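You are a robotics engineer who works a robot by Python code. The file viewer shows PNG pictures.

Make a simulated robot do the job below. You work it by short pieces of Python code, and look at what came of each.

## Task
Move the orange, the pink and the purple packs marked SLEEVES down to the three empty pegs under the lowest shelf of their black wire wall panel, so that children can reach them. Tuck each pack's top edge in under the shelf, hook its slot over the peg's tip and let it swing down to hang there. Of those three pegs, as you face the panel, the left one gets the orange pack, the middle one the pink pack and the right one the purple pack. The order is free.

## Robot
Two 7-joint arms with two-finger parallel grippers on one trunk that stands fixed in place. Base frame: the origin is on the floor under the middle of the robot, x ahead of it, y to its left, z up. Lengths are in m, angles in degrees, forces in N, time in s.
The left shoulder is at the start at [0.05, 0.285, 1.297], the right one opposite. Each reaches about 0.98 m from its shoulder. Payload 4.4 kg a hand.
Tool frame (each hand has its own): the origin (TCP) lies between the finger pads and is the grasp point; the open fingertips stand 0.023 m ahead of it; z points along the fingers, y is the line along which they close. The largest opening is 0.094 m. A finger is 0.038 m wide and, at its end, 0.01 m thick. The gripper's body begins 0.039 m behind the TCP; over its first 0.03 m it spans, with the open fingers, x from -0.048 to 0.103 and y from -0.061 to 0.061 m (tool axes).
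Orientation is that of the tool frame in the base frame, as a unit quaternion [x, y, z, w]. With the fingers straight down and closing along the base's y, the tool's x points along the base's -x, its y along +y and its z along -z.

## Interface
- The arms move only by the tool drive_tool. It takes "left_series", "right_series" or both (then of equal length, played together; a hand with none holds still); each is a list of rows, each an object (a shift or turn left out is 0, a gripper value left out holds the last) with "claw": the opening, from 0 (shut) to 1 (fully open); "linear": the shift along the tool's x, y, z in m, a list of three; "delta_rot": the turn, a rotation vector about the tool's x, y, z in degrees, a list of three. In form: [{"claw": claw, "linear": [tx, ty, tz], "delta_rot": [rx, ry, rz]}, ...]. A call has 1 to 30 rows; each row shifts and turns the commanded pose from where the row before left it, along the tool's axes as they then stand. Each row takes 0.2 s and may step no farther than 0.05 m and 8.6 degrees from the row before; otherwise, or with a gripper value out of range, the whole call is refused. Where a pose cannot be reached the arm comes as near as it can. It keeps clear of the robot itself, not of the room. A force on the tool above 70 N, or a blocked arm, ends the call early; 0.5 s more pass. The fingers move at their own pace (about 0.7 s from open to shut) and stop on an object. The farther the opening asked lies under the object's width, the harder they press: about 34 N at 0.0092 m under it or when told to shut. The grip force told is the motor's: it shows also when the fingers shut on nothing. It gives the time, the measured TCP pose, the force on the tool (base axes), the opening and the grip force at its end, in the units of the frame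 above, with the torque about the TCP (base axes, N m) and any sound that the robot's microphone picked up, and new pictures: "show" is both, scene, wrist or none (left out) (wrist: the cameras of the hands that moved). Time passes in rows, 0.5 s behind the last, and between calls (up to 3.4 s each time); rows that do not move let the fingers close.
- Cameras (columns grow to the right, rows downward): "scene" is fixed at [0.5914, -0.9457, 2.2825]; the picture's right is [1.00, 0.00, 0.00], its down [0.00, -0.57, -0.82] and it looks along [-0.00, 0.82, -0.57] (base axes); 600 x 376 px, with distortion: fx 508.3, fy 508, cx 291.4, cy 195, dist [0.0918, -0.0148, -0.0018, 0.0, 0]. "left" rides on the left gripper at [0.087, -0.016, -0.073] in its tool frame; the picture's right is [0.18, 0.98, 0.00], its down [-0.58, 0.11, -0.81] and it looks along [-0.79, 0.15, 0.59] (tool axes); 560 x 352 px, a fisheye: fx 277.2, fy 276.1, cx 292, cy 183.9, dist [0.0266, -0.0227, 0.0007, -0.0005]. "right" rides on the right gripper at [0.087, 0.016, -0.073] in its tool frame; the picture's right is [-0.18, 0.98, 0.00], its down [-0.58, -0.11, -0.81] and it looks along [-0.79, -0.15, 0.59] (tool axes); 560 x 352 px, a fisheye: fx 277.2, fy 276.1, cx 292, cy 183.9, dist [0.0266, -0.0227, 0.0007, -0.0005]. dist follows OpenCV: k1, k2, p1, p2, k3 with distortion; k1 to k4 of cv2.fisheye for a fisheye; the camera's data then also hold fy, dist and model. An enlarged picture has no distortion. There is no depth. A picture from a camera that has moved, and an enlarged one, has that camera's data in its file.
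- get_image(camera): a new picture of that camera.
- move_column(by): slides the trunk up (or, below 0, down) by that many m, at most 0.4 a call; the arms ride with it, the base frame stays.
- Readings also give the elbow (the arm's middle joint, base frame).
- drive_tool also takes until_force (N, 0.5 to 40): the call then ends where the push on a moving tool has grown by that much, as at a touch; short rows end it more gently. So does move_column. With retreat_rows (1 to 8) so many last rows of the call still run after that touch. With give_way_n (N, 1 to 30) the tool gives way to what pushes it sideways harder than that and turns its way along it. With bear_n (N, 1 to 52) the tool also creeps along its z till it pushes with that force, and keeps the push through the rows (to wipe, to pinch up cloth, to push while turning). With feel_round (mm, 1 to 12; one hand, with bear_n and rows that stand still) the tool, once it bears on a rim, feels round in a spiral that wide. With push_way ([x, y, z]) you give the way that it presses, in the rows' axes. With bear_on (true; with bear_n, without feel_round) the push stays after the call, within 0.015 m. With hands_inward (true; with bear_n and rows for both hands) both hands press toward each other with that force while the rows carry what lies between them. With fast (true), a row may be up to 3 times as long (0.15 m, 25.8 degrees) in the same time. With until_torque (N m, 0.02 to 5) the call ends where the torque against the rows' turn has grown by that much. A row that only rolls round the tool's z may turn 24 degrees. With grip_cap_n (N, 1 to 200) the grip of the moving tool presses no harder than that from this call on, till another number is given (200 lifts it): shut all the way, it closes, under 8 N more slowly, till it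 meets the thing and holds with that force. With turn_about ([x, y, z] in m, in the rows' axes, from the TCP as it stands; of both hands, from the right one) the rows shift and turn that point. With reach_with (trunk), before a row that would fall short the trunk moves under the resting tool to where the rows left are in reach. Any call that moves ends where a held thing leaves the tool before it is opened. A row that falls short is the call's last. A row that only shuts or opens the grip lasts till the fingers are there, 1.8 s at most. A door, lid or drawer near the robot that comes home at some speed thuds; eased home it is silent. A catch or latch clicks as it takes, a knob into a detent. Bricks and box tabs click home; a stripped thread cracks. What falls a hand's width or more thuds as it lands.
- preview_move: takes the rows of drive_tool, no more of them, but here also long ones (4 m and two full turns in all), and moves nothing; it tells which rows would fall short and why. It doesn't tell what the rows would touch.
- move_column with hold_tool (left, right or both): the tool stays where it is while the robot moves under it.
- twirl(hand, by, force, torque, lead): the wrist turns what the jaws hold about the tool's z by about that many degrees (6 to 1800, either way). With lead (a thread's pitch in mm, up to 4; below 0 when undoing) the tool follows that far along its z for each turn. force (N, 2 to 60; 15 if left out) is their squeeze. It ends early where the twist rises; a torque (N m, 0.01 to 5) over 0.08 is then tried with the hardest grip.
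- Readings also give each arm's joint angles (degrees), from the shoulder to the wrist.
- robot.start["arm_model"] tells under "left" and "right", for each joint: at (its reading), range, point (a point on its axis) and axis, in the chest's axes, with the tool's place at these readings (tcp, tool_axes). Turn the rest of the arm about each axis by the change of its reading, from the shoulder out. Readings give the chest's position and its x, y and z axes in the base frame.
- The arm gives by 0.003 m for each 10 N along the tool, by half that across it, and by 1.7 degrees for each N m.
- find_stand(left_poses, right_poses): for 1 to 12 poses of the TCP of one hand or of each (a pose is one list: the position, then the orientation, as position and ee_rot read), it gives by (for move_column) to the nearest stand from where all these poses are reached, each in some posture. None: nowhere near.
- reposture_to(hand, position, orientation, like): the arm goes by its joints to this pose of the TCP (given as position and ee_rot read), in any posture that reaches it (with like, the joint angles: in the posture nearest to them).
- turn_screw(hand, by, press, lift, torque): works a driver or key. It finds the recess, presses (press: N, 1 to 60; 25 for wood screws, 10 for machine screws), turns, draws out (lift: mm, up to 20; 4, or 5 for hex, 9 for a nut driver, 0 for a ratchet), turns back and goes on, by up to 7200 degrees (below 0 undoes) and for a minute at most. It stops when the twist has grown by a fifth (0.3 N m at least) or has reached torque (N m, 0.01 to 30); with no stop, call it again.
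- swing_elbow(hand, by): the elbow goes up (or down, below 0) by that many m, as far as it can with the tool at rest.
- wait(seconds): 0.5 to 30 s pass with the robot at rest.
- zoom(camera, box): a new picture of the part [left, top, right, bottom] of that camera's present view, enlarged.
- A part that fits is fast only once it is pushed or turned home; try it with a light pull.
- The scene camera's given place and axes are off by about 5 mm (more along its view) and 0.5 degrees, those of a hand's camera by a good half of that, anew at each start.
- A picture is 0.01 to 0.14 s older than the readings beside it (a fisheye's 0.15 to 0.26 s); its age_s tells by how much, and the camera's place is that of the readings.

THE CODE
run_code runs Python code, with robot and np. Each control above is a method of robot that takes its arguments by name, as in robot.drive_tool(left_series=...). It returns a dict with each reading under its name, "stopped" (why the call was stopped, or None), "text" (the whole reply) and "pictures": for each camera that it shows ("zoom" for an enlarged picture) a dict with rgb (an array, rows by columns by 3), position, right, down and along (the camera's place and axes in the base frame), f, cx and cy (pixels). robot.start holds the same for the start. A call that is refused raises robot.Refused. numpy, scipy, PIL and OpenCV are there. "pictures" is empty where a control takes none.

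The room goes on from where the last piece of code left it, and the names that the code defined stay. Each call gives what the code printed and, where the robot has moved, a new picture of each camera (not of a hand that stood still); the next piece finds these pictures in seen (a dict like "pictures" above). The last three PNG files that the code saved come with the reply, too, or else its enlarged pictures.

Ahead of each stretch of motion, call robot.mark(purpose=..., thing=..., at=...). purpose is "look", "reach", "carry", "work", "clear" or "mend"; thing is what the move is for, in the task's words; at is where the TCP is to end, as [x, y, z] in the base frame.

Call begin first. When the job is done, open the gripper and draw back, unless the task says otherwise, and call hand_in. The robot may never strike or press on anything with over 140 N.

Request:
begin()

```text
The code runs in /workdir/runs/start0.
t: 0.0
left_position: [0.2946, 0.3175, 1.665]
left_ee_rot: [0.002, 1.0, 0.0, 0.0]
left_ft_force: [0.2, 0.0, 0.3]
left_wrist_torque: [-0.02, -0.01, 0.03]
left_width: 0.0941
left_grip_force: 0.0
left_joint angles: [9.8, 143.6, 38.0, 94.9, -23.2, 115.2, -143.1]
left_elbow: [0.0068, 0.5277, 1.6388]
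right_position: [0.4269, 0.072, 1.6408]
right_ee_rot: [-0.001, 1.0, 0.0, 0.0]
right_ft_force: [-0.3, -0.3, -0.2]
right_wrist_torque: [-0.02, 0.03, 0.02]
right_width: 0.0943
right_grip_force: 0.1
right_joint angles: [139.8, 0.4, -83.8, 61.8, 134.9, -115.2, 74.8]
right_elbow: [0.3201, -0.2698, 1.6193]
trunk travel left (down, up): [-0.376, 0.187]
chest position: [0.0002, -0.0, 1.2968]
chest axes: [[1.0, 0.0004, 0.0], [-0.0004, 1.0, 0.0], [0.0, 0.0, 1.0]]
at 0 s; pictures: scene, right, left
```

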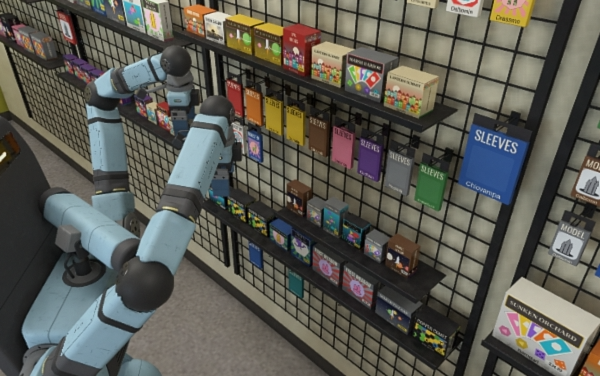

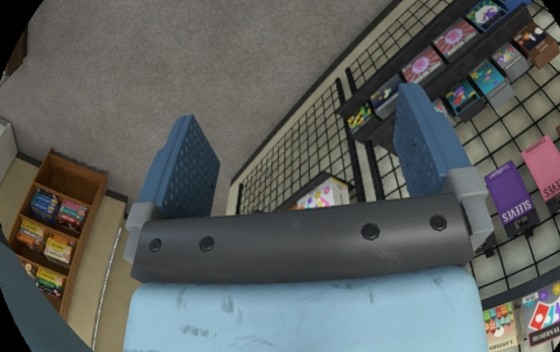

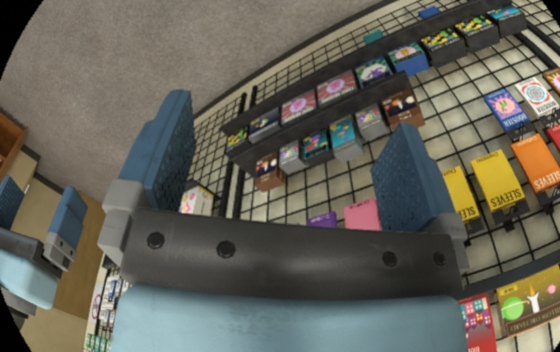

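```python
import json
print({k:(v if k not in('pictures',) else None) for k,v in robot.start.items()})
from PIL import Image
def save(p,name): Image.fromarray(np.asarray(p['rgb']).astype(np.uint8)).save(name)
for c,p in robot.start['pictures'].items():
    print(c,{k:v for k,v in p.items() if k!='rgb'})
z1=robot.zoom(camera='scene',box=[200,50,460,230])
z2=robot.zoom(camera='scene',box=[200,190,460,376])
print({k:v for k,v in z1['pictures']['zoom'].items() if k!='rgb'},z1['pictures']['zoom']['rgb'].shape)
```

```text
{'stopped': None, 'text': 't: 0.0\nleft_position: [0.2946, 0.3175, 1.665]\nleft_ee_rot: [0.002, 1.0, 0.0, 0.0]\nleft_ft_force: [0.2, 0.0, 0.3]\nleft_wrist_torque: [-0.02, -0.01, 0.03]\nleft_width: 0.0941\nleft_grip_force: 0.0\nleft_joint angles: [9.8, 143.6, 38.0, 94.9, -23.2, 115.2, -143.1]\nleft_elbow: [0.0068, 0.5277, 1.6388]\nright_position: [0.4269, 0.072, 1.6408]\nright_ee_rot: [-0.001, 1.0, 0.0, 0.0]\nright_ft_force: [-0.3, -0.3, -0.2]\nright_wrist_torque: [-0.02, 0.03, 0.02]\nright_width: 0.0943\nright_grip_force: 0.1\nright_joint angles: [139.8, 0.4, -83.8, 61.8, 134.9, -115.2, 74.8]\nright_elbow: [0.3201, -0.2698, 1.6193]\ntrunk travel left (down, up): [-0.376, 0.187]\nchest position: [0.0002, -0.0, 1.2968]\nchest axes: [[1.0, 0.0004, 0.0], [-0.0004, 1.0, 0.0], [0.0, 0.0, 1.0]]', 't': 0.0, 'left_position': [0.2946, 0.3175, 1.665], 'left_ee_rot': [0.002, 1.0, 0.0, 0.0], 'left_ft_force': [0.2, 0.0, 0.3], 'left_wrist_torque': [-0.02, -0.01, 0.03], 'left_width': 0.0941, 'left_grip_force': 0.0, 'left_joint angles': [9.8, 143.6, 38.0, 94.9, -23.2, 115.2, -143.1], 'left_elbow': [0.0068, 0.5277, 1.6388], 'right_position': [0.4269, 0.072, 1.6408], 'right_ee_rot': [-0.001, 1.0, 0.0, 0.0], 'right_ft_force': [-0.3, -0.3, -0.2], 'right_wrist_torque': [-0.02, 0.03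, 0.02], 'right_width': 0.0943, 'right_grip_force': 0.1, 'right_joint angles': [139.8, 0.4, -83.8, 61.8, 134.9, -115.2, 74.8], 'right_elbow': [0.3201, -0.2698, 1.6193], 'trunk travel left (down, up)': [-0.376, 0.187], 'chest position': [0.0002, -0.0, 1.2968], 'chest axes': [[1.0, 0.0004, 0.0], [-0.0004, 1.0, 0.0], [0.0, 0.0, 1.0]], 'pictures': None, 'arm_model': {'left': {'at': [9.82, 143.64, 38.02, 94.86, -23.16, 115.16, -143.13], 'range': [[-66.0, 170.0], [-23.0, 147.0], [-147.0, 147.0], [2.0, 144.0], [-164.0, 164.0], [-115.0, 115.0], [-172.0, 172.0]], 'point': [[0.05, 0.2094, 0.0], [0.05, 0.285, 0.0], [0.0327, 0.3597, 0.1], [0.0066, 0.5241, 0.3431], [0.0976, 0.4654, 0.4142], [0.2943, 0.3173, 0.5298], [0.2943, 0.3173, 0.4748]], 'axis': [[0.0, -1.0, 0.0], [0.9853, 0.0, 0.1706], [0.1374, -0.5929, -0.7935], [0.6865, 0.6344, -0.3552], [-0.7231, 0.5444, -0.4251], [0.6012, 0.7991, 0.0009], [-0.0005, -0.0007, 1.0]], 'slides': [False, False, False, False, False, False, False], 'tcp': [0.2944, 0.3174, 0.3678], 'tool_axes': [[-1.0, 0.0015, -0.0005], [0.0015, 1.0, 0.0007], [0.0005, 0.0007, -1.0]]}, 'right': {'at': [139.78, 0.35, -83.84, 61.85, 134.88, -115.17, 74.85], 'range': [[-66.0, 170.0], [-23.0, 147.0], [-147.0, 147.0], [2.0, 144.0], [-164.0, 164.0], [-115.0, 115.0], [-172.0, 172.0]], 'point': [[0.05, -0.2094, 0.0], [0.05, -0.285, 0.0], [0.1314, -0.2858, 0.0962], [0.3196, -0.2677, 0.3222], [0.3619, -0.1654, 0.3894], [0.4261, 0.0722, 0.5052], [0.4261, 0.0723, 0.4502]], 'axis': [[0.0, -1.0, 0.0], [0.7636, 0.0, -0.6457], [0.6457, -0.0062, 0.7636], [-0.7596, -0.1073, 0.6414], [0.2359, 0.8736, 0.4255], [0.9655, -0.2606, -0.0003], [-0.0002, 0.0004, -1.0]], 'slides': [False, False, False, False, False, False, False], 'tcp': [0.4261, 0.0723, 0.3432], 'tool_axes': [[-1.0, -0.0009, 0.0002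], [-0.0009, 1.0, 0.0004], [-0.0002, 0.0004, -1.0]]}}}
scene {'position': array([ 0.5914, -0.9457,  2.2825]), 'right': array([1.    , 0.0023, 0.    ]), 'down': array([ 0.0013, -0.5703, -0.8214]), 'along': array([-0.0019,  0.8214, -0.5703]), 'f': 508.3, 'cx': 291.4, 'cy': 195.0, 'fy': 508.0, 'dist': array([ 0.0918, -0.0148, -0.0018,  0.    ,  0.    ]), 'model': 'radial', 'age_s': 0.05}
right {'position': array([0.3388, 0.0883, 1.7153]), 'right': array([1.848e-01, 9.827e-01, 6.000e-04]), 'down': array([ 0.5821, -0.11  ,  0.8056]), 'along': array([ 0.7918, -0.1486, -0.5924]), 'f': 277.2, 'cx': 292.0, 'cy': 183.9, 'fy': 276.1, 'dist': array([ 0.0266, -0.0227,  0.0007, -0.0005]), 'model': 'fisheye', 'age_s': 0.184}
left {'position': array([0.2081, 0.3017, 1.7393]), 'right': array([-1.835e-01,  9.830e-01,  5.000e-04]), 'down': array([0.5818, 0.1082, 0.8061]), 'along': array([ 0.7924,  0.1483, -0.5918]), 'f': 277.2, 'cx': 292.0, 'cy': 183.9, 'fy': 276.1, 'dist': array([ 0.0266, -0.0227,  0.0007, -0.0005]), 'model': 'fisheye', 'age_s': 0.183}
{'position': array([ 0.5914, -0.9457,  2.2825]), 'right': array([1.    , 0.0023, 0.    ]), 'down': array([ 0.0013, -0.5703, -0.8214]), 'along': array([-0.0019,  0.8214, -0.5703]), 'f': 1071.1, 'cx': 220.0, 'cy': 302.8, 'age_s': 0.05} (377, 600, 3)
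at 0 s; pictures: 002_zoom.png, 003_zoom.png
```

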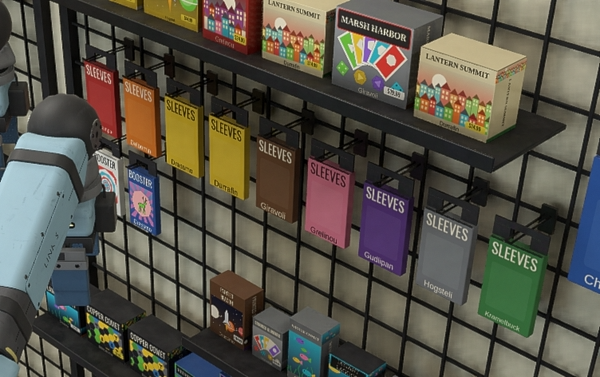

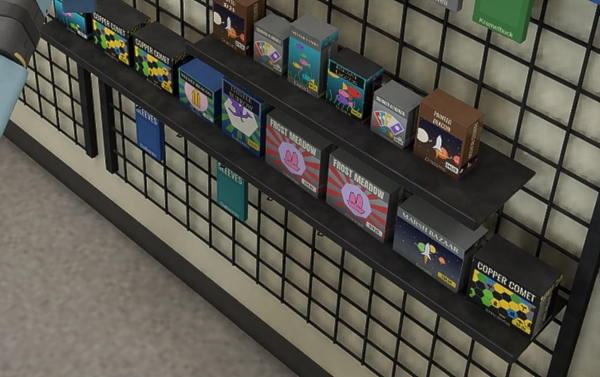

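```python
Z={}
def zoom(cam,box,name=None):
    r=robot.zoom(camera=cam,box=box)['pictures']['zoom']
    if name: Z[name]=r
    print(name,r['rgb'].shape,r['f'],r['cx'],r['cy'])
    return r
zoom('scene',[235,228,335,290],'s_peg1')
zoom('scene',[280,255,380,317],'s_peg2')
zoom('scene',[315,110,415,185],'s_pp')
```

```text
s_peg1 (377, 600, 3) 3053.7 338.4 -195.8
s_peg2 (377, 600, 3) 3058.7 68.6 -357.6
s_pp (377, 600, 3) 2557.7 -68.7 426.1
at 0 s; pictures: 004_zoom.png, 005_zoom.png, 006_zoom.png
```

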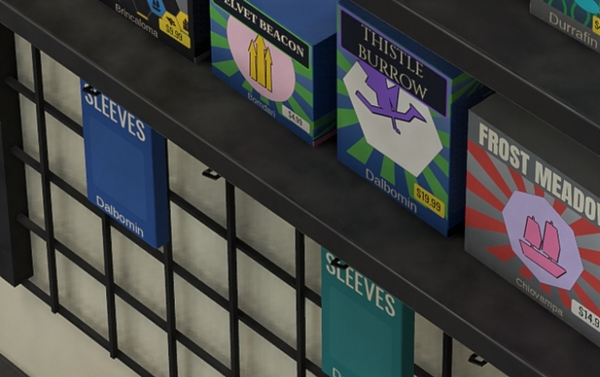

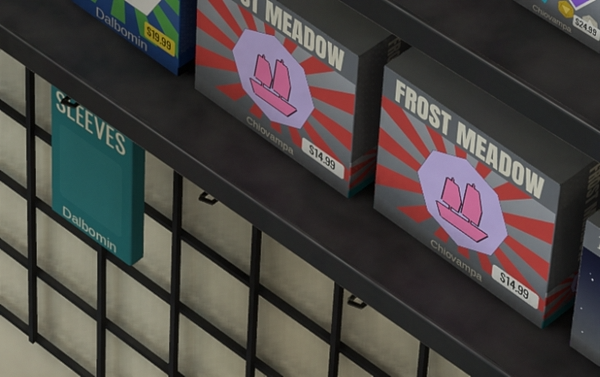

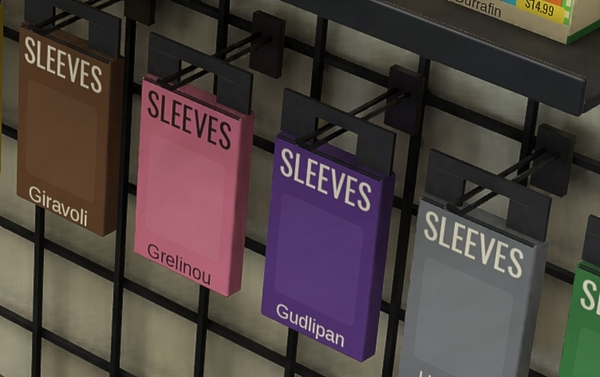

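```python
zoom('left',[300,0,500,126],'l_peg')
zoom('left',[420,80,560,240],'l_or')
zoom('right',[440,110,560,250],'r_pp')
```

```text
l_peg (560, 560, 3) 494.1 -14.7 587.3
l_or (560, 560, 3) 522.3 -259.5 358.7
r_pp (560, 560, 3) 614.7 -361.0 294.3
at 0 s; pictures: 007_zoom.png, 008_zoom.png, 009_zoom.png
```

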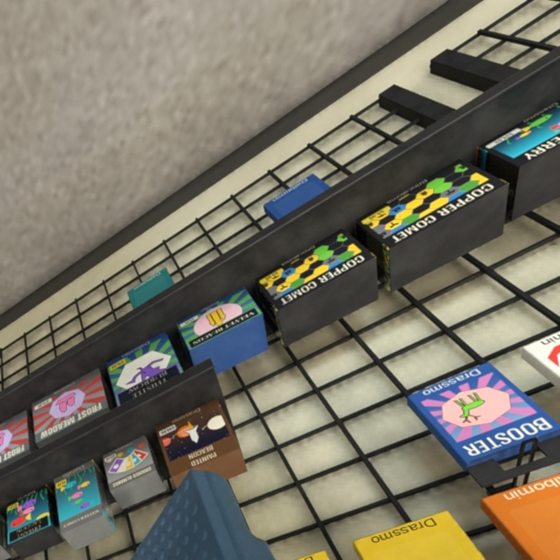

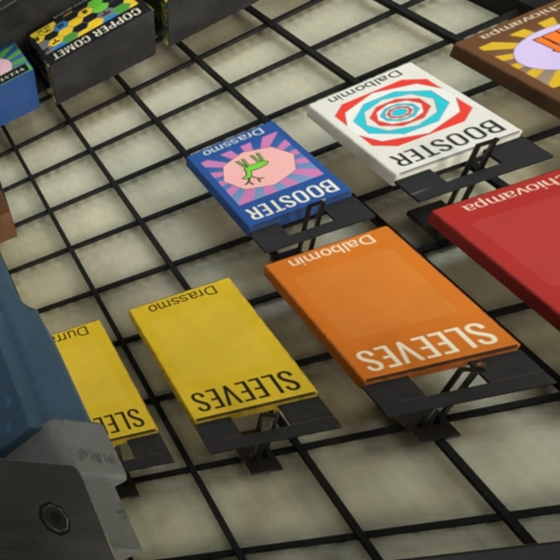

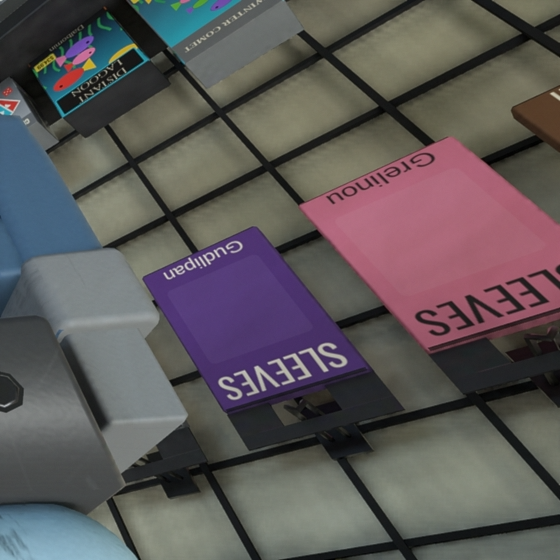

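```python
import cv2
from scipy.spatial.transform import Rotation as Rot
def ray(p,uv):
    u,v=uv
    if p.get('model')=='fisheye':
        K=np.array([[p['f'],0,p['cx']],[0,p['fy'],p['cy']],[0,0,1]])
        x,y=cv2.fisheye.undistortPoints(np.array([[[u,v]]],float),K,np.array(p['dist'],float))[0,0]
    elif p.get('model')=='radial':
        K=np.array([[p['f'],0,p['cx']],[0,p['fy'],p['cy']],[0,0,1]])
        x,y=cv2.undistortPoints(np.array([[[u,v]]],float),K,np.array(p['dist'],float))[0,0]
    else:
        x=(u-p['cx'])/p['f'];y=(v-p['cy'])/p.get('fy',p['f'])
    d=x*np.array(p['right'])+y*np.array(p['down'])+np.array(p['along'])
    return np.array(p['position']),d/np.linalg.norm(d)
def proj(p,X):
    X=np.atleast_2d(np.array(X,float))-np.array(p['position'])
    c=np.stack([X@np.array(p['right']),X@np.array(p['down']),X@np.array(p['along'])],1)
    K=np.array([[p['f'],0,p['cx']],[0,p.get('fy',p['f']),p['cy']],[0,0,1]])
    if p.get('model')=='fisheye':
        o=cv2.fisheye.projectPoints(c[None],np.zeros(3),np.zeros(3),K,np.array(p['dist'],float))[0][0]
    elif p.get('model')=='radial':
        o=cv2.projectPoints(c,np.zeros(3),np.zeros(3),K,np.array(p['dist'],float))[0][:,0]
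    else:
        o=(c@K.T);o=o[:,:2]/o[:,2:]
    return o
def tri(*obs):
    A=np.zeros((3,3));b=np.zeros(3)
    rs=[ray(p,uv) for p,uv in obs]
    for o,d in rs:
        M=np.eye(3)-np.outer(d,d);A+=M;b+=M@o
    X=np.linalg.solve(A,b)
    return X,[round(float(np.linalg.norm(np.cross(X-o,d))),4) for o,d in rs]
def hit(p,uv,n,c):
    o,d=ray(p,uv);t=(c-np.dot(n,o))/np.dot(n,d);return o+t*d
np.set_printoptions(precision=4,suppress=True,linewidth=150)
zoom('scene',[215,62,315,137],'s_or')
zoom('left',[290,170,400,250],'l_pp')
zoom('right',[330,0,540,160],'r_shelf')
```

```text
s_or (377, 600, 3) 2577.4 433.2 669.6
l_pp (560, 560, 3) 1318.6 9.7 145.5
r_shelf (560, 560, 3) 371.1 -51.4 523.6
at 0 s; pictures: 010_zoom.png, 011_zoom.png, 012_zoom.png
```

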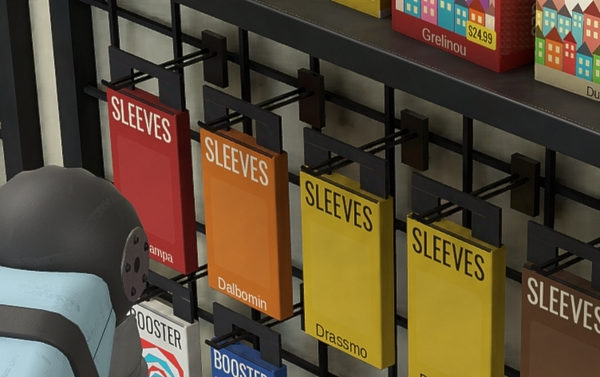

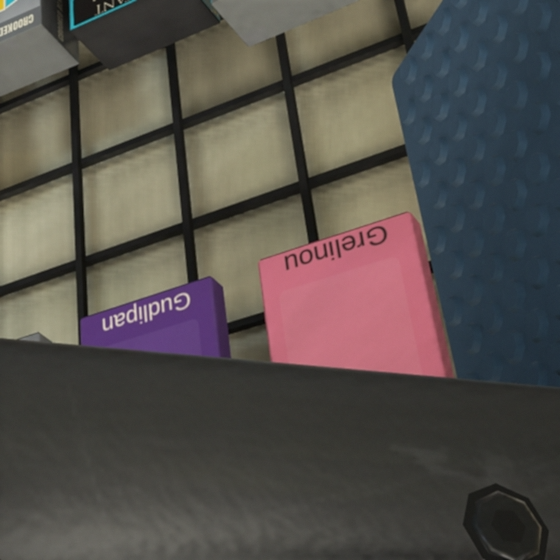

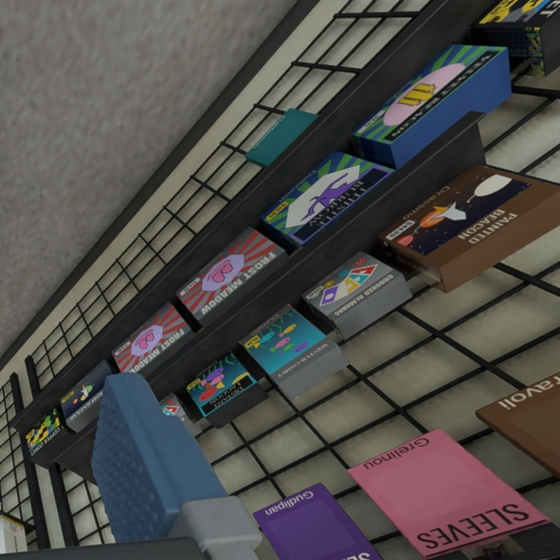

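```python
P={}
def T(name,*o):
    X,e=tri(*[(Z[a],b) for a,b in o]);P[name]=X;print(name,X,e);return X
T('pinkBL',('s_pp',(134,261)),('r_pp',(451,138)),('l_pp',(408,212)))
T('pinkBR',('s_pp',(228,296)),('r_pp',(300,206)),('l_pp',(260,260)))
T('pinkTR',('s_pp',(241,119)),('r_pp',(429,353)))
T('purBL',('s_pp',(262,323)),('r_pp',(255,226)),('l_pp',(210,277)))
T('purBR',('s_pp',(362,361)),('r_pp',(143,277)),('l_pp',(81,319)))
T('purTL',('s_pp',(275,135)),('r_pp',(371,370)))
T('purTR',('s_pp',(379,179)),('r_pp',(225,412)))
T('orBL',('s_or',(209,287)),('l_or',(386,226)))
T('orBR',('s_or',(281,320)),('l_or',(264,266)))
T('orTL',('s_or',(200,127)),('l_or',(519,346)))
T('orTR',('s_or',(274,158)),('l_or',(362,384)))
T('tealBL',('s_peg2',(52,226)),('l_peg',(167,268)),('r_shelf',(293,110)))
T('tealBR',('s_peg2',(131,264)),('l_peg',(127,291)),('r_shelf',(246,155)))
T('blueBL',('s_peg1',(88,198)),('l_peg',(314,174)))
T('blueBR',('s_peg1',(156,249)),('l_peg',(264,203)))
d=P['purBR']-P['orBL'];print(np.degrees(np.arctan2(d[1],d[0])))
d=P['tealBR']-P['blueBL'];print(np.degrees(np.arctan2(d[1],d[0])))
```

```text
pinkBL [0.7329 0.609  1.3569] [0.0099, 0.0052, 0.0048]
pinkBR [0.7928 0.5499 1.359 ] [0.005, 0.0023, 0.0027]
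pinkTR [0.7902 0.5452 1.4974] [0.0044, 0.0044]
purBL [0.8149 0.5281 1.3563] [0.0096, 0.0045, 0.0053]
purBR [0.8735 0.4679 1.3595] [0.0049, 0.0018, 0.0033]
purTL [0.8103 0.5245 1.4971] [0.0046, 0.0046]
purTR [0.8692 0.4636 1.4973] [0.0034, 0.0034]
orBL [0.4072 0.9392 1.3544] [0.0044, 0.0044]
orBR [0.4685 0.8764 1.3562] [0.0038, 0.0038]
orTL [0.4064 0.9311 1.4955] [0.0049, 0.0049]
orTR [0.4672 0.8687 1.4972] [0.005, 0.005]
tealBL [0.5823 0.7792 0.5351] [0.0118, 0.0037, 0.0106]
tealBR [0.6365 0.7037 0.5621] [0.0025, 0.0019, 0.0041]
blueBL [0.3787 0.9675 0.5534] [0.0017, 0.0017]
blueBR [0.4377 0.9029 0.5549] [0.0002, 0.0002]
-45.3006230271919
-45.652812882804874
at 0 s; pictures: none, as the robot has not moved
```

```python
zoom('scene',[355,120,395,150],'s_purpeg')
zoom('left',[515,165,560,215],'l_orpeg')
zoom('right',[495,200,545,245],'r_purpeg')
```

```text
s_purpeg (377, 600, 3) 6380.3 -744.9 938.4
l_orpeg (560, 560, 3) 1339.1 -1374.3 235.2
r_purpeg (560, 560, 3) 1327.3 -1182.1 21.5
at 0 s; pictures: 013_zoom.png, 014_zoom.png, 015_zoom.png
```

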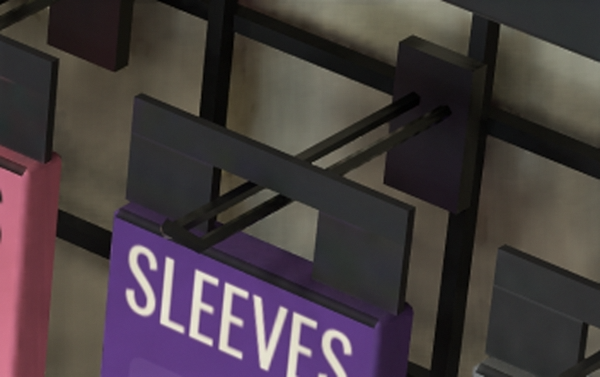

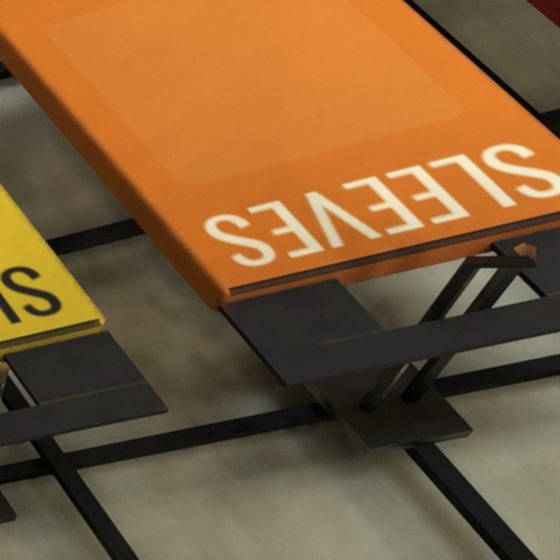

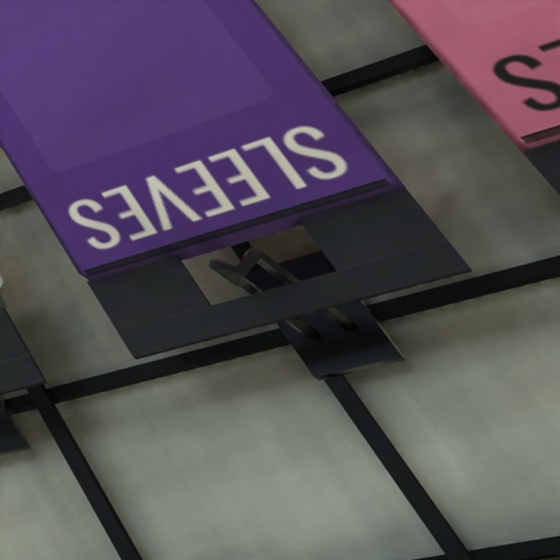

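```python
from scipy.optimize import least_squares
OBS={}
def O(name,**kw):
    OBS.setdefault(name,{}).update(kw)
O('pinkBL',s_pp=(134,261),r_pp=(451,138),l_pp=(408,212))
O('pinkBR',s_pp=(228,296),r_pp=(300,206),l_pp=(260,260))
O('pinkTR',s_pp=(241,119),r_pp=(429,353))
O('purBL',s_pp=(262,323),r_pp=(255,226),l_pp=(210,277))
O('purBR',s_pp=(362,361),r_pp=(143,277),l_pp=(81,319))
O('orBL',s_or=(209,287),l_or=(386,226))
O('orBR',s_or=(281,320),l_or=(264,266))
O('orTL',s_or=(200,127),l_or=(519,346))
O('orTR',s_or=(274,158),l_or=(362,384))
O('blueBL',s_peg1=(88,198),l_peg=(314,174))
O('blueBR',s_peg1=(156,249),l_peg=(264,203))
O('tealBR',s_peg2=(131,264),l_peg=(127,291),r_shelf=(246,155))
O('purHTL',s_purpeg=(137,95),r_purpeg=(471,270))
O('purHTR',s_purpeg=(412,207),r_purpeg=(136,357))
O('purHBR',s_purpeg=(399,313),r_purpeg=(88,278))
O('purSTR',s_purpeg=(318,210),r_purpeg=(211,305))
O('purSBR',s_purpeg=(313,277),r_purpeg=(182,259))
O('purTip',s_purpeg=(168,228),r_purpeg=(238,275))
O('purBendR',s_purpeg=(201,244),r_purpeg=(215,265))
O('purRootL',s_purpeg=(415,99),r_purpeg=(352,325))
O('purRootR',s_purpeg=(446,111),r_purpeg=(312,335))
O('purPlTR',s_purpeg=(471,68),r_purpeg=(315,378))
O('purPlTL',s_purpeg=(400,42),r_purpeg=(405,359))
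O('orHTR',s_or=(281,116),l_orpeg=(286,386))
O('orTip',s_or=(200,124),l_orpeg=(530,262))
O('orRootR',s_or=(310,95),l_orpeg=(368,406))
CORR={'s':np.zeros(6),'l':np.zeros(6),'r':np.zeros(6)}
def cpic(name,corr=None):
    p=dict(Z[name]);c=(corr or CORR)[name[0]]
    R=np.stack([p['right'],p['down'],p['along']],1)
    p['position']=np.array(p['position'])+R@c[3:]
    R2=R@Rot.from_rotvec(c[:3]).as_matrix()
    p['right'],p['down'],p['along']=R2.T
    return p
def BA(extra=None,verbose=True):
    names=[n for n in OBS if len(OBS[n])>=2]
    X0=np.array([tri(*[(cpic(k),v) for k,v in OBS[n].items()])[0] for n in names])
    pics=sorted({k for n in names for k in OBS[n]})
    loc={}
    for n in names:
        for k,v in OBS[n].items():
            p=Z[k];o,d=ray(p,v);loc[n,k]=np.array([d@p['right'],d@p['down'],d@p['along']])
    def f(x,ret=False):
        corr={'s':x[:6],'l':x[6:12],'r':x[12:18]};X=x[18:].reshape(-1,3)
        cp={k:cpic(k,corr) for k in pics};r=[];det={}
        for n,Xi in zip(names,X):
            for k in OBS[n]:
                p=cp[k];R=np.stack([p['right'],p['down'],p['along']],1)
                d=R@loc[n,k];w=Xi-p['position'];L=np.linalg.norm(w)
                e=np.cross(d,w);sig=np.hypot(1.5/p['f']*L*loc[n,k][2],0.0005)
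                r+=list(e/sig);det[n,k]=np.linalg.norm(e)
        for c,sr,st in(('s',0.4,0.004),('l',0.25,0.0025),('r',0.25,0.0025)):
            r+=list(corr[c][:3]/np.radians(sr))+list(corr[c][3:]/st)
        if extra: r+=list(extra(dict(zip(names,X))))
        return det if ret else np.array(r)
    s=least_squares(f,np.concatenate([CORR['s'],CORR['l'],CORR['r'],X0.ravel()]),loss='soft_l1',x_scale=0.01)
    x=s.x;CORR.update({'s':x[:6],'l':x[6:12],'r':x[12:18]});det=f(x,True)
    for n,Xi in zip(names,x[18:].reshape(-1,3)):
        P[n]=Xi
        if verbose: print(n,W(Xi),{k:round(det[n,k]*1000,1) for k in OBS[n]})
    for c in CORR: print(c,np.degrees(CORR[c][:3]),CORR[c][3:]*1000)
ang=np.radians(-45.3)
def setang(a):
    global U,N,UP,RW
    a=np.radians(a);U=np.array([np.cos(a),np.sin(a),0]);N=np.array([-np.sin(a),np.cos(a),0]);UP=np.array([0,0,1.]);RW=np.stack([U,N,UP],1)
setang(-45.3)
def W(X): return np.array(X)@RW
def B(w): return np.array(w)@RW.T
def ex(Q):
    r=[(Q['orBR'][2]-Q['purBR'][2])/0.001,(Q['orHTR'][2]-Q['purHTR'][2])/0.001,(Q['blueBR'][2]-Q['tealBR'][2])/0.002]
    return r
BA(ex)
```

```text
pinkBL [0.0819 0.9469 1.3632] {'s_pp': np.float64(5.9), 'r_pp': np.float64(0.7), 'l_pp': np.float64(0.4)}
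pinkBR [0.166  0.9483 1.3631] {'s_pp': np.float64(0.5), 'r_pp': np.float64(0.3), 'l_pp': np.float64(0.3)}
pinkTR [0.1667 0.947  1.501 ] {'s_pp': np.float64(0.5), 'r_pp': np.float64(0.5)}
purBL [0.1965 0.9483 1.3623] {'s_pp': np.float64(5.7), 'r_pp': np.float64(0.9), 'l_pp': np.float64(0.9)}
purBR [0.2808 0.9479 1.3638] {'s_pp': np.float64(0.3), 'r_pp': np.float64(0.6), 'l_pp': np.float64(0.1)}
orBL [-0.3766  0.9451  1.364 ] {'s_or': np.float64(0.1), 'l_or': np.float64(0.1)}
orBR [-0.2913  0.9466  1.3639] {'s_or': np.float64(0.8), 'l_or': np.float64(0.8)}
orTL [-0.3758  0.9445  1.5008] {'s_or': np.float64(0.1), 'l_or': np.float64(0.0)}
orTR [-0.2884  0.9431  1.5026] {'s_or': np.float64(0.2), 'l_or': np.float64(0.3)}
blueBL [-0.4145  0.9419  0.5775] {'s_peg1': np.float64(0.1), 'l_peg': np.float64(0.6)}
blueBR [-0.3276  0.9393  0.5793] {'s_peg1': np.float64(0.4), 'l_peg': np.float64(2.4)}
tealBR [-0.051   0.9417  0.5794] {'s_peg2': np.float64(0.4), 'l_peg': np.float64(2.7), 'r_shelf': np.float64(1.6)}
purHTL [0.1947 0.9542 1.5303] {'s_purpeg': np.float64(0.2), 'r_purpeg': np.float64(0.2)}
purHTR [0.2815 0.9553 1.5302] {'s_purpeg': np.float64(0.2), 'r_purpeg': np.float64(0.3)}
purHBR [0.2812 0.9554 1.4996] {'s_purpeg': np.float64(0.6), 'r_purpeg': np.float64(0.7)}
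purSTR [0.2548 0.9534 1.5202] {'s_purpeg': np.float64(0.1), 'r_purpeg': np.float64(0.1)}
purSBR [0.2548 0.9541 1.5015] {'s_purpeg': np.float64(0.6), 'r_purpeg': np.float64(0.7)}
purTip [0.2396 0.9113 1.5256] {'s_purpeg': np.float64(0.3), 'r_purpeg': np.float64(0.4)}
purBendR [0.2438 0.9202 1.5186] {'s_purpeg': np.float64(0.3), 'r_purpeg': np.float64(0.4)}
purRootL [0.2322 1.0241 1.518 ] {'s_purpeg': np.float64(0.1), 'r_purpeg': np.float64(0.2)}
purRootR [0.2431 1.0229 1.5187] {'s_purpeg': np.float64(0.1), 'r_purpeg': np.float64(0.2)}
purPlTR [0.2495 1.0225 1.5334] {'s_purpeg': np.float64(0.3), 'r_purpeg': np.float64(0.3)}
purPlTL [0.226  1.0235 1.5329] {'s_purpeg': np.float64(0.5), 'r_purpeg': np.float64(0.6)}
orHTR [-0.2918  0.9547  1.5302] {'s_or': np.float64(1.1), 'l_orpeg': np.float64(0.3)}
orTip [-0.3353  0.9117  1.5248] {'s_or': np.float64(0.0), 'l_orpeg': np.float64(0.0)}
orRootR [-0.3284  1.0168  1.5202] {'s_or': np.float64(0.4), 'l_orpeg': np.float64(0.1)}
s [ 0.2112 -0.0365  0.0688] [ 0.7454 -2.1773 -0.0032]
l [-0.0363 -0.0443  0.206 ] [-0.0799 -1.245   0.4916]
r [-0.0784  0.0146 -0.0751] [-0.301   0.4806 -0.3224]
at 0 s; pictures: none, as the robot has not moved
```

```python
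del OBS['pinkBL']['s_pp'];del OBS['purBL']['s_pp']
def show(name,out=None,gamma=0.55,scale=1.0,pts=None,lines=None):
    im=np.asarray(Z[name]['rgb']).astype(float)/255
    im=(im**gamma*255).astype(np.uint8)
    if scale!=1: im=cv2.resize(im,None,fx=scale,fy=scale,interpolation=cv2.INTER_CUBIC)
    im=np.ascontiguousarray(im)
    p=cpic(name)
    if pts is not None:
        for uv in proj(p,pts):
            cv2.circle(im,tuple(int(round(((a+.5)*scale-.5)*16)) for a in uv),3*16,(255,0,0),1,cv2.LINE_AA,4)
    for L in lines or []:
        L=np.array(L);q=np.concatenate([np.linspace(L[i],L[i+1],12) for i in range(len(L)-1)])
        uv=((proj(p,q)+.5)*scale-.5)*16
        cv2.polylines(im,[uv.round().astype(np.int32)],False,(0,255,0),1,cv2.LINE_AA,4)
    Image.fromarray(im).save(out or name+'.png')
zoom('scene',[405,325,470,375],'s_shR');show('s_shR')
zoom('left',[205,110,265,170],'l_shR');show('l_shR')
zoom('right',[325,90,385,150],'r_shR');show('r_shR')
```

```text
s_shR (377, 600, 3) 3861.8 -793.7 -974.4
l_shR (560, 560, 3) 2089.0 728.3 627.5
r_shR (560, 560, 3) 2089.0 -223.2 792.1
at 0 s; pictures: s_shR.png, l_shR.png, r_shR.png
```

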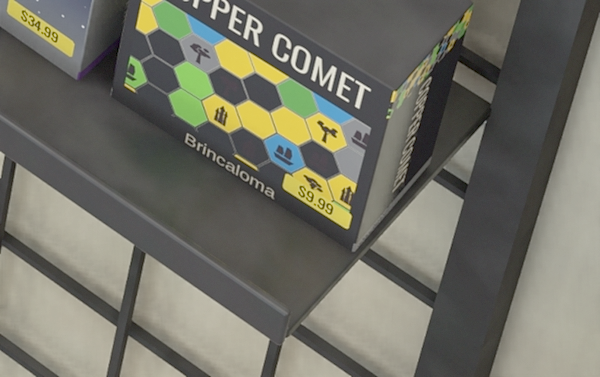

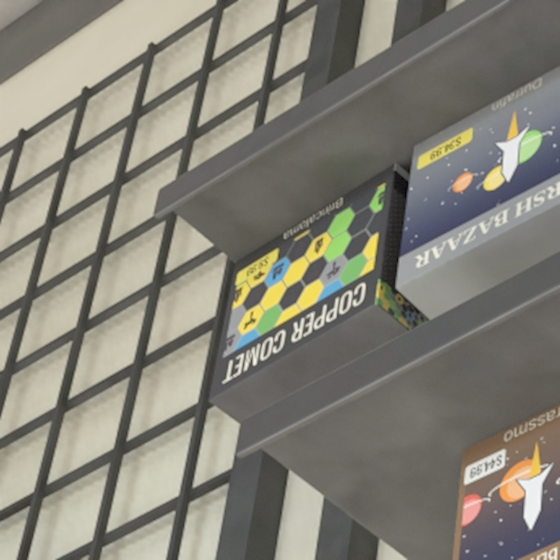

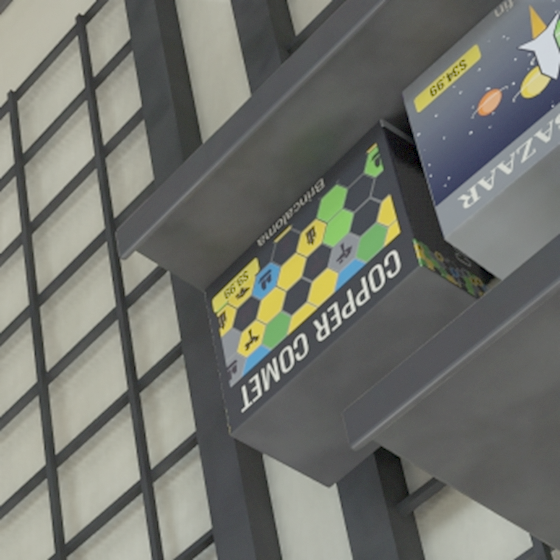

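```python
O('shBot',s_shR=(280,345),l_shR=(160,190),r_shR=(115,233))
O('shTop',s_shR=(286,316),l_shR=(154,216),r_shR=(121,257))
O('ccTR',s_shR=(390,92),l_shR=(209,400),r_shR=(229,433))
O('ccBR',s_shR=(353,252),l_shR=(233,262),r_shR=(204,291))
BA(ex,False)
for n in ['shBot','shTop','ccTR','ccBR','tealBR','blueBR','blueBL','purTip','purBR','orBR']: print(n,W(P[n]))
zoom('scene',[255,245,295,275],'s_t1');show('s_t1')
zoom('scene',[285,264,325,294],'s_t2');show('s_t2')
zoom('scene',[308,282,348,312],'s_t3');show('s_t3')
```

```text
s [ 0.2062 -0.0716 -0.1137] [ 1.5129 -1.2082  0.1772]
l [-0.0675 -0.1258  0.1095] [-0.1189 -1.269   0.5714]
r [-0.0277 -0.0445 -0.0237] [-0.2227  0.5563 -0.8421]
shBot [0.6551 0.8482 0.8364]
shTop [0.6545 0.8482 0.8567]
ccTR [0.6519 0.9063 0.9533]
ccBR [0.6532 0.9072 0.8451]
tealBR [-0.0494  0.9411  0.5798]
blueBR [-0.325   0.9376  0.5797]
blueBL [-0.4112  0.9396  0.5786]
purTip [0.2398 0.9097 1.5259]
purBR [0.2811 0.9466 1.3644]
orBR [-0.2891  0.943   1.3646]
s_t1 (377, 600, 3) 6380.3 505.6 -627.4
s_t2 (377, 600, 3) 6415.1 128.6 -870.6
s_t3 (377, 600, 3) 6415.1 -160.6 -1095.9
at 0 s; pictures: s_t1.png, s_t2.png, s_t3.png
```

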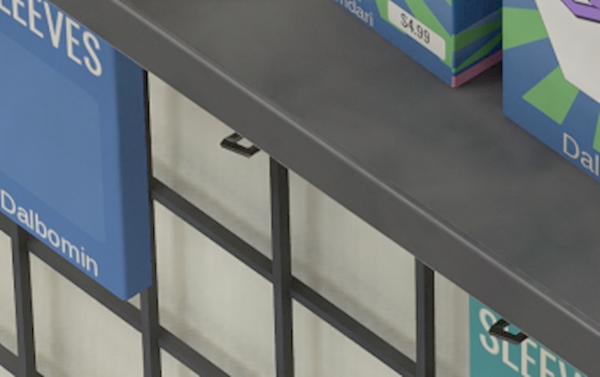

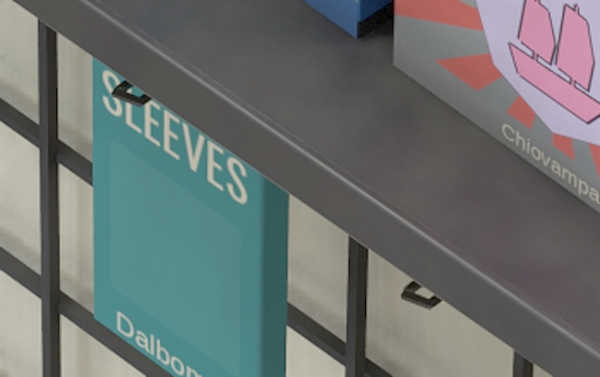

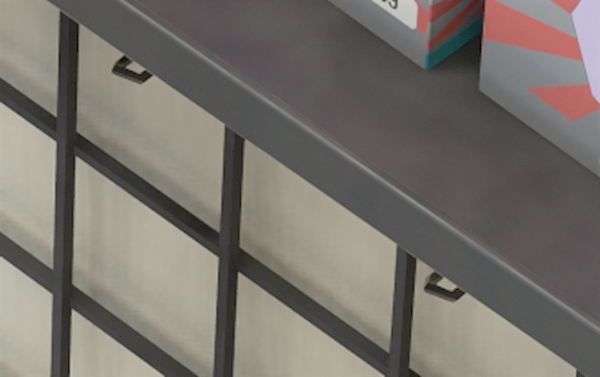

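```python
def hitW(name,uv,axis,c): return W(hit(cpic(name),uv,RW[:,axis],c))
print('teal tip',hitW('s_t2',(115,91),0,-0.092),hitW('s_t2',(115,91),1,0.908))
print('teal BL',hitW('s_t2',(95,318),1,0.941), 'right edge',hitW('s_t2',(262,250),1,0.941),hitW('s_t2',(287,250),0,-0.05))
for nm,uv in(('s_t1',(223,143)),('s_t2',(115,91)),('s_t2',(404,293)),('s_t3',(114,70)),('s_t3',(427,287))):
    print(nm,hitW(nm,uv,1,0.908),hitW(nm,uv,1,0.88))
for nm,uv in(('s_t1',(150,72)),('s_t1',(435,268)),('s_t2',(289,194)),('s_t3',(415,257)),('s_shR',(280,345))):
    print('shelf',hitW(nm,uv,1,0.848))
print('shelf back',hitW('s_shR',(490,104),2,0.845))
print(W(robot.start['left_position']),W(robot.start['left_elbow']),W(robot.start['right_position']),W(robot.start['right_elbow']))
zoom('scene',[238,232,283,274],'s_blue');show('s_blue')
zoom('scene',[275,262,320,304],'s_teal');show('s_teal')
zoom('scene',[0,40,300,376],'s_robot');show('s_robot',gamma=0.8)
```

```text
teal tip [-0.092   0.9101  0.7394] [-0.0898  0.908   0.7422]
teal BL [-0.1342  0.941   0.5774] right edge [-0.0493  0.941   0.6717] [-0.05    0.9545  0.6619]
s_t1 [-0.2294  0.908   0.7403] [-0.1974  0.88    0.7778]
s_t2 [-0.0898  0.908   0.7422] [-0.0611  0.88    0.7797]
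s_t2 [0.0487 0.908  0.7432] [0.074  0.88   0.7807]
s_t3 [0.0484 0.908  0.7419] [0.0737 0.88   0.7794]
s_t3 [0.1874 0.908  0.7437] [0.2093 0.88   0.7811]
shelf [-0.1979  0.848   0.8298]
shelf [-0.0556  0.848   0.8319]
shelf [0.0517 0.848  0.8312]
shelf [0.2289 0.848  0.8328]
shelf [0.6551 0.848  0.8367]
shelf back [0.6528 1.0265 0.845 ]
[-0.0185  0.4327  1.665 ] [-0.3703  0.376   1.6388] [0.2491 0.3541 1.6408] [0.4169 0.0378 1.6193]
s_blue (377, 600, 3) 4568.0 577.2 -332.7
s_teal (377, 600, 3) 4576.9 245.2 -602.8
s_robot (377, 600, 3) 574.8 346.5 173.6
at 0 s; pictures: s_blue.png, s_teal.png, s_robot.png
```

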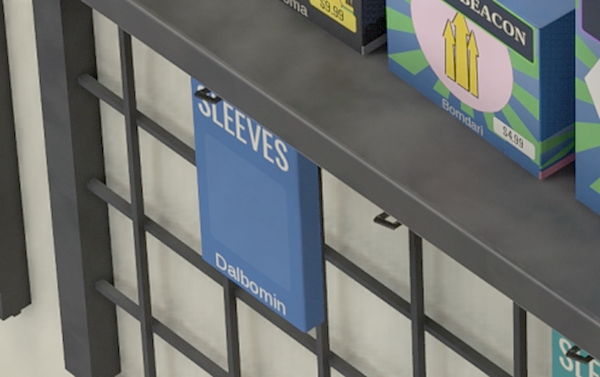

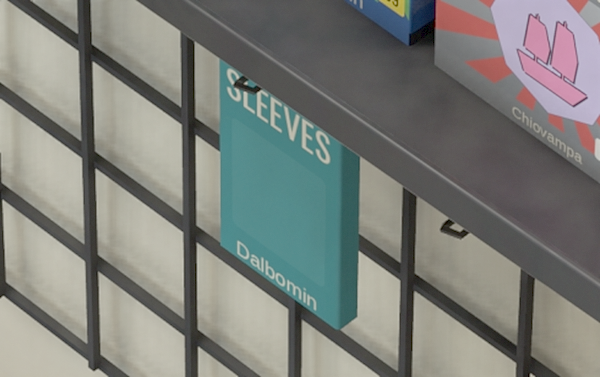

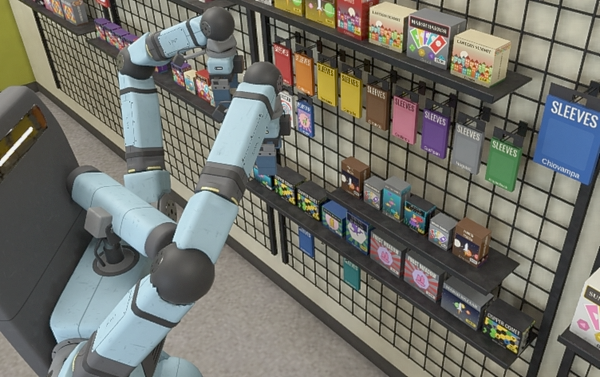

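```python
def Rtool(pitch=0,yaw=0):
    # tool z into wall, x down (camera below); pitch>0 points fingers downward
    R0=np.stack([-UP,np.cross(N,-UP),N],1)
    return Rot.from_rotvec(UP*np.radians(yaw))*Rot.from_rotvec(-U*np.radians(pitch))*Rot.from_matrix(R0)
print(Rtool(20).as_matrix())
def pose(w,pitch=0,yaw=0): return list(map(float,B(w)))+list(map(float,Rtool(pitch,yaw).as_quat()))
ps=[pose([u,0.952,1.44],0) for u in(-0.333,0.124,0.238)]+[pose([u,0.95,0.655],0) for u in(-0.23,0.048,0.187)]+[pose([u,0.86,0.67],20) for u in(-0.23,0.048,0.187)]+[pose([-0.28,0.76,1.05],10)]
print(robot.find_stand(left_poses=ps))
AM=robot.start['arm_model']['left']
def FK(q,chest):
    R=np.eye(3);t=np.zeros(3);pts=[]
    for i in range(7):
        p=np.array(AM['point'][i]);a=np.array(AM['axis'][i]);a=a/np.linalg.norm(a)
        pts.append(R@p+t)
        Ri=Rot.from_rotvec(a*np.radians(q[i]-AM['at'][i])).as_matrix()
        t=t+R@(p-Ri@p);R=R@Ri
    return R@np.array(AM['tcp'])+t+chest,R@np.array(AM['tool_axes']).T,np.array(pts)+chest
rng=np.array(AM['range'])
def IK(pos,R,q0,chest,w=0.0005):
    def f(q):
        p,Rm,_=FK(q,chest)
        return np.concatenate([(p-pos)*10,Rot.from_matrix(Rm@R.as_matrix().T).as_rotvec()*3,w*(q-q0)])
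    s=least_squares(f,np.clip(q0,rng[:,0]+.01,rng[:,1]-.01),bounds=(rng[:,0],rng[:,1]))
    return s.x,np.linalg.norm(s.fun[:6])
for h in(1.047,):
    for p in ps:
        q,e=IK(np.array(p[:3]),Rot.from_quat(p[3:]),np.array([40,80,0,80,0,0,-60.]),np.array([0,0,h]))
        print(h,W(p[:3]),q.round(0),round(e,4))
print('booster tip',W(tri((cpic('s_or'),(208,341)),(cpic('l_or'),(322,204)))[0]))
print('upper shelf', hitW('s_pp',(578,116),1,0.848),hitW('s_pp',(578,116),1,0.89))
```

```text
[[-0.2431 -0.7034  0.6679]
 [-0.2406  0.7108  0.661 ]
 [-0.9397 -0.     -0.342 ]]
{'stopped': None, 'text': 'by: None', 'by': None, 'pictures': {}}
1.047 [-0.333  0.952  1.44 ] [ 92.  55.   8.  69.  10. -72. -13.] 0.0006
1.047 [0.124 0.952 1.44 ] [ 94.  16.  -0.  57. -32. -65.  14.] 0.001
1.047 [0.238 0.952 1.44 ] [102.  11. -10.  37. -38. -59.  30.] 0.0018
1.047 [-0.23   0.95   0.655] [  8.  18.  44.  74.  33.  -3. -26.] 0.0004
1.047 [0.048 0.95  0.655] [ 20.  25.  -3.  66. -70. -37.  95.] 0.0028
1.047 [0.187 0.95  0.655] [ 37.  21. -23.  49. -69. -48. 103.] 0.0027
1.047 [-0.23  0.86  0.67] [  7.   6.  53.  97.  13. -37. -15.] 0.0005
1.047 [0.048 0.86  0.67 ] [ 35. -21.  59.  90. -20. -24. -21.] 0.0009
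1.047 [0.187 0.86  0.67 ] [ 26.  -4.  17.  76. -55. -41.  47.] 0.0017
1.047 [-0.28  0.76  1.05] [ 27.  22.  59. 130.  13. -86. -17.] 0.0007
booster tip [-0.337   0.9074  1.3425]
upper shelf [0.4661 0.848  1.6505] [0.4421 0.89   1.6261]
at 0 s; pictures: scene
```

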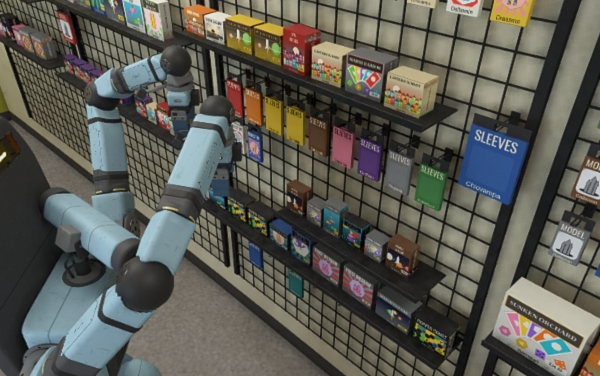

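```python
for p in ps:
    print(W(p[:3]),robot.find_stand(left_poses=[p])['by'])
print(robot.find_stand(left_poses=ps[:6])['by'],robot.find_stand(left_poses=ps[3:9])['by'])
for i in range(3): print(i,robot.find_stand(left_poses=[ps[i],ps[3+i],ps[6+i]])['by'])
```

```text
[-0.333  0.952  1.44 ] 0.0
[0.124 0.952 1.44 ] 0.0
[0.238 0.952 1.44 ] 0.1
[-0.23   0.95   0.655] -0.3
[0.048 0.95  0.655] -0.3
[0.187 0.95  0.655] -0.3
[-0.23  0.86  0.67] -0.2
[0.048 0.86  0.67 ] -0.2
[0.187 0.86  0.67 ] -0.3
[-0.28  0.76  1.05] 0.0
None -0.3
0 -0.2
1 -0.2
2 None
at 0 s; pictures: scene
```

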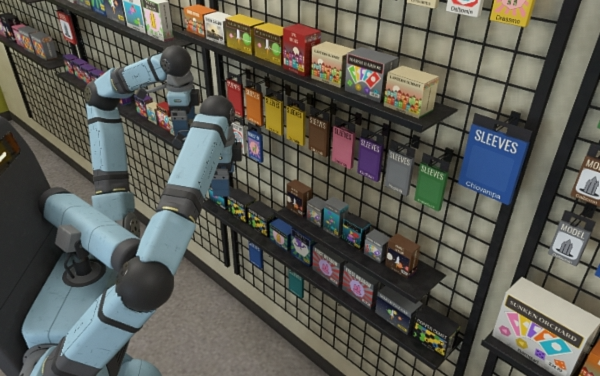

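```python
from scipy.interpolate import PchipInterpolator, CubicSpline
from scipy.spatial.transform import Slerp
ST=dict(robot.start)
def cur(): return np.array(ST['left_position']),Rot.from_quat(ST['left_ee_rot'])
def upd(r):
    for k,v in r.items():
        if k!='pictures': ST[k]=v
    p,R=cur();e=(R*Rtool().inv()).as_rotvec()
    print('t',r.get('t'),'stopped',r['stopped'],'W',W(p),'rot(u,n,z)',np.degrees(W(e)).round(2),'F',W(r['left_ft_force']).round(1),'w',r['left_width'],'g',r['left_grip_force'])
    print(' q',r['left_joint angles'],'elbow',W(r['left_elbow']),'chest',r['chest position'],[l for l in r['text'].split('\n') if 'sound' in l or 'heard' in l])
    return r
def rows_from(poses,claws=None,start=None):
    p,R=start or cur();rows=[]
    for i,(p2,R2) in enumerate(poses):
        row={'linear':[float(a) for a in R.inv().apply(p2-p)],'delta_rot':[float(a) for a in np.degrees((R.inv()*R2).as_rotvec())]}
        if claws is not None and claws[i] is not None: row['claw']=float(claws[i])
        rows.append(row);p,R=p2,R2
    return rows
def path(wps,vmax=0.04,wmax=7.0,start=None,nmin=3,smooth=0.05):
    """wps: list of (wall pos, Rot). Corners rounded, eased start and end."""
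    p0,R0=start or cur()
    ps=np.array([p0]+[B(w) for w,_ in wps]);Rs=Rot.concatenate([R0]+[R for _,R in wps])
    seg=np.maximum(np.linalg.norm(np.diff(ps,axis=0),axis=1)/vmax,np.degrees((Rs[:-1].inv()*Rs[1:]).magnitude())/wmax)+1e-6
    s=np.concatenate([[0],np.cumsum(seg)]);S=np.linspace(0,s[-1],801)
    rv=(Slerp(s,Rs)(S)*Rs[-1].inv()).as_rotvec()
    D=np.concatenate([np.stack([np.interp(S,s,ps[:,i]) for i in range(3)],1),rv],1)
    k=int(min(smooth/vmax/s[-1]*800,390))
    if len(wps)>1 and k>1:
        pad=np.concatenate([2*D[0]-D[k:0:-1],D,2*D[-1]-D[-2:-k-2:-1]]);w=np.hanning(2*k+1);w/=w.sum()
        D=np.stack([np.convolve(pad[:,i],w,'valid') for i in range(6)],1)
    n=nmin
    while True:
        i=np.arange(n)+.5;v=np.minimum(1,np.minimum(i,n-i)/2.5)
        if v.sum()>=s[-1]: break
        n+=1
    c=np.cumsum(v)/v.sum()*s[-1]
    out=np.stack([np.interp(c,S,D[:,i]) for i in range(6)],1)
    return [(o[:3],Rot.from_rotvec(o[3:])*Rs[-1]) for o in out]
def drive(rows,**kw):
    assert len(rows)<=30,len(rows)
    return upd(robot.drive_tool(left_series=rows,**kw))
def mark(purpose,thing,w): robot.mark(purpose=purpose,thing=thing,at=[float(a) for a in B(w)])
rows=rows_from(path([([0.238,0.80,1.44],Rtool(0))]))
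print(len(rows));print(robot.preview_move(left_series=rows)['text'])
```

```text
17
every row is in reach
at 0 s; pictures: scene
```

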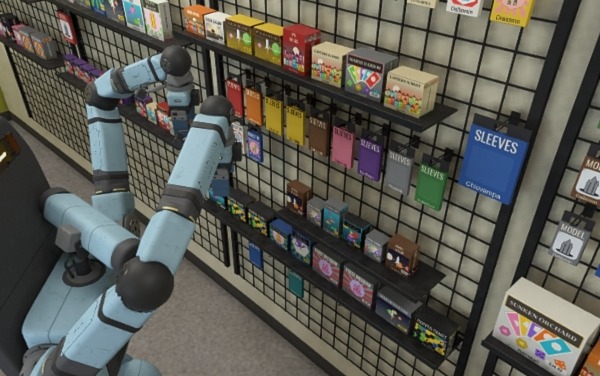

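```python
print(robot.preview_move(left_series=rows+[{'linear':[0,0,0.04]}]*4)['text'])
mark('reach','purple SLEEVES pack',[0.238,0.952,1.44])
r=drive(rows)
Z['l1']=robot.get_image(camera='left')['pictures']['left']
```

```text
every row is in reach
t 3.9 stopped None W [0.2373 0.8009 1.4377] rot(u,n,z) [ 0.16 -0.24  0.2 ] F [ 0.8 -0.1  0.6] w 0.0941 g 0.1
 q [-45.1, 145.2, 43.8, 94.2, -146.2, 84.3, -73.8] elbow [-0.1472  0.5796  1.5369] chest [-0.0004, -0.0006, 1.2977] []
at 4 s; pictures: scene, left
```

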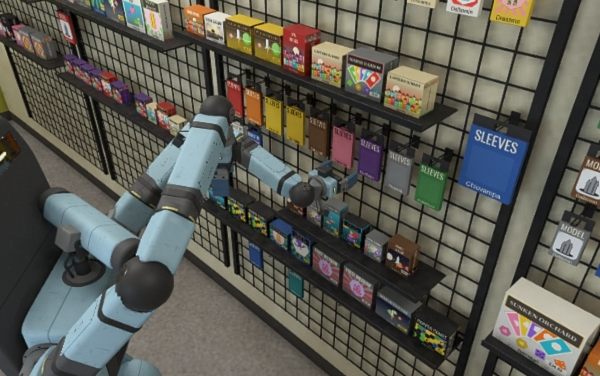

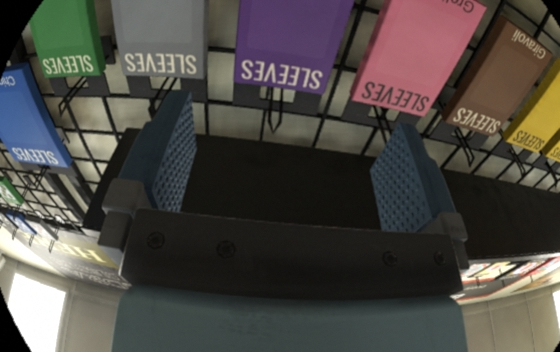

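```python
zoom('left',[215,0,365,150],'l_pur1');show('l_pur1',gamma=0.6)
zoom('left',[335,0,495,150],'l_pink1');show('l_pink1',gamma=0.6)
zoom('scene',[285,120,405,215],'s_h1');show('s_h1',gamma=0.7)
for n in ['purHTL','purHTR','purHBR','purSTR','purSBR','purTip','purBendR','purRootL','purRootR']: print(n,proj(cpic('l_pur1'),P[n]))
def pv(wps,start=None):
    rows=rows_from([(B(w),R) for w,R in wps],start=start);print(robot.preview_move(left_series=rows)['text'])
pv([([0.238,0.952,1.44],Rtool()),([0.238,0.77,1.45],Rtool()),([0.22,0.76,1.3],Rtool(5)),([0.2,0.76,1.15],Rtool(10)),([0.187,0.76,0.95],Rtool(20)),([0.187,0.95,0.93],Rtool(0))])
```

```text
l_pur1 (560, 560, 3) 823.9 287.5 661.6
l_pink1 (560, 560, 3) 584.0 -91.9 612.5
s_h1 (377, 600, 3) 2018.9 88.1 297.2
purHTL [[359.3568 458.4398]]
purHTR [[102.9752 416.7567]]
purHBR [[104.5049 333.1197]]
purSTR [[186.4933 408.0391]]
purSBR [[192.002  355.8042]]
purTip [[225.7924 518.3777]]
purBendR [[216.0711 478.7092]]
purRootL [[260.4821 294.5578]]
purRootR [[231.3292 292.8857]]
left hand would fall short: row 5, 6 (row 5: joint 1, 2 at its end (1 is at the shoulder); short by 0.155 m and 8.0 degrees; another posture of the arm reaches the last pose; with reach_with the robot looks for a place from which the rows are in reach)
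at 4 s; pictures: scene, l_pur1.png, l_pink1.png, s_h1.png
```

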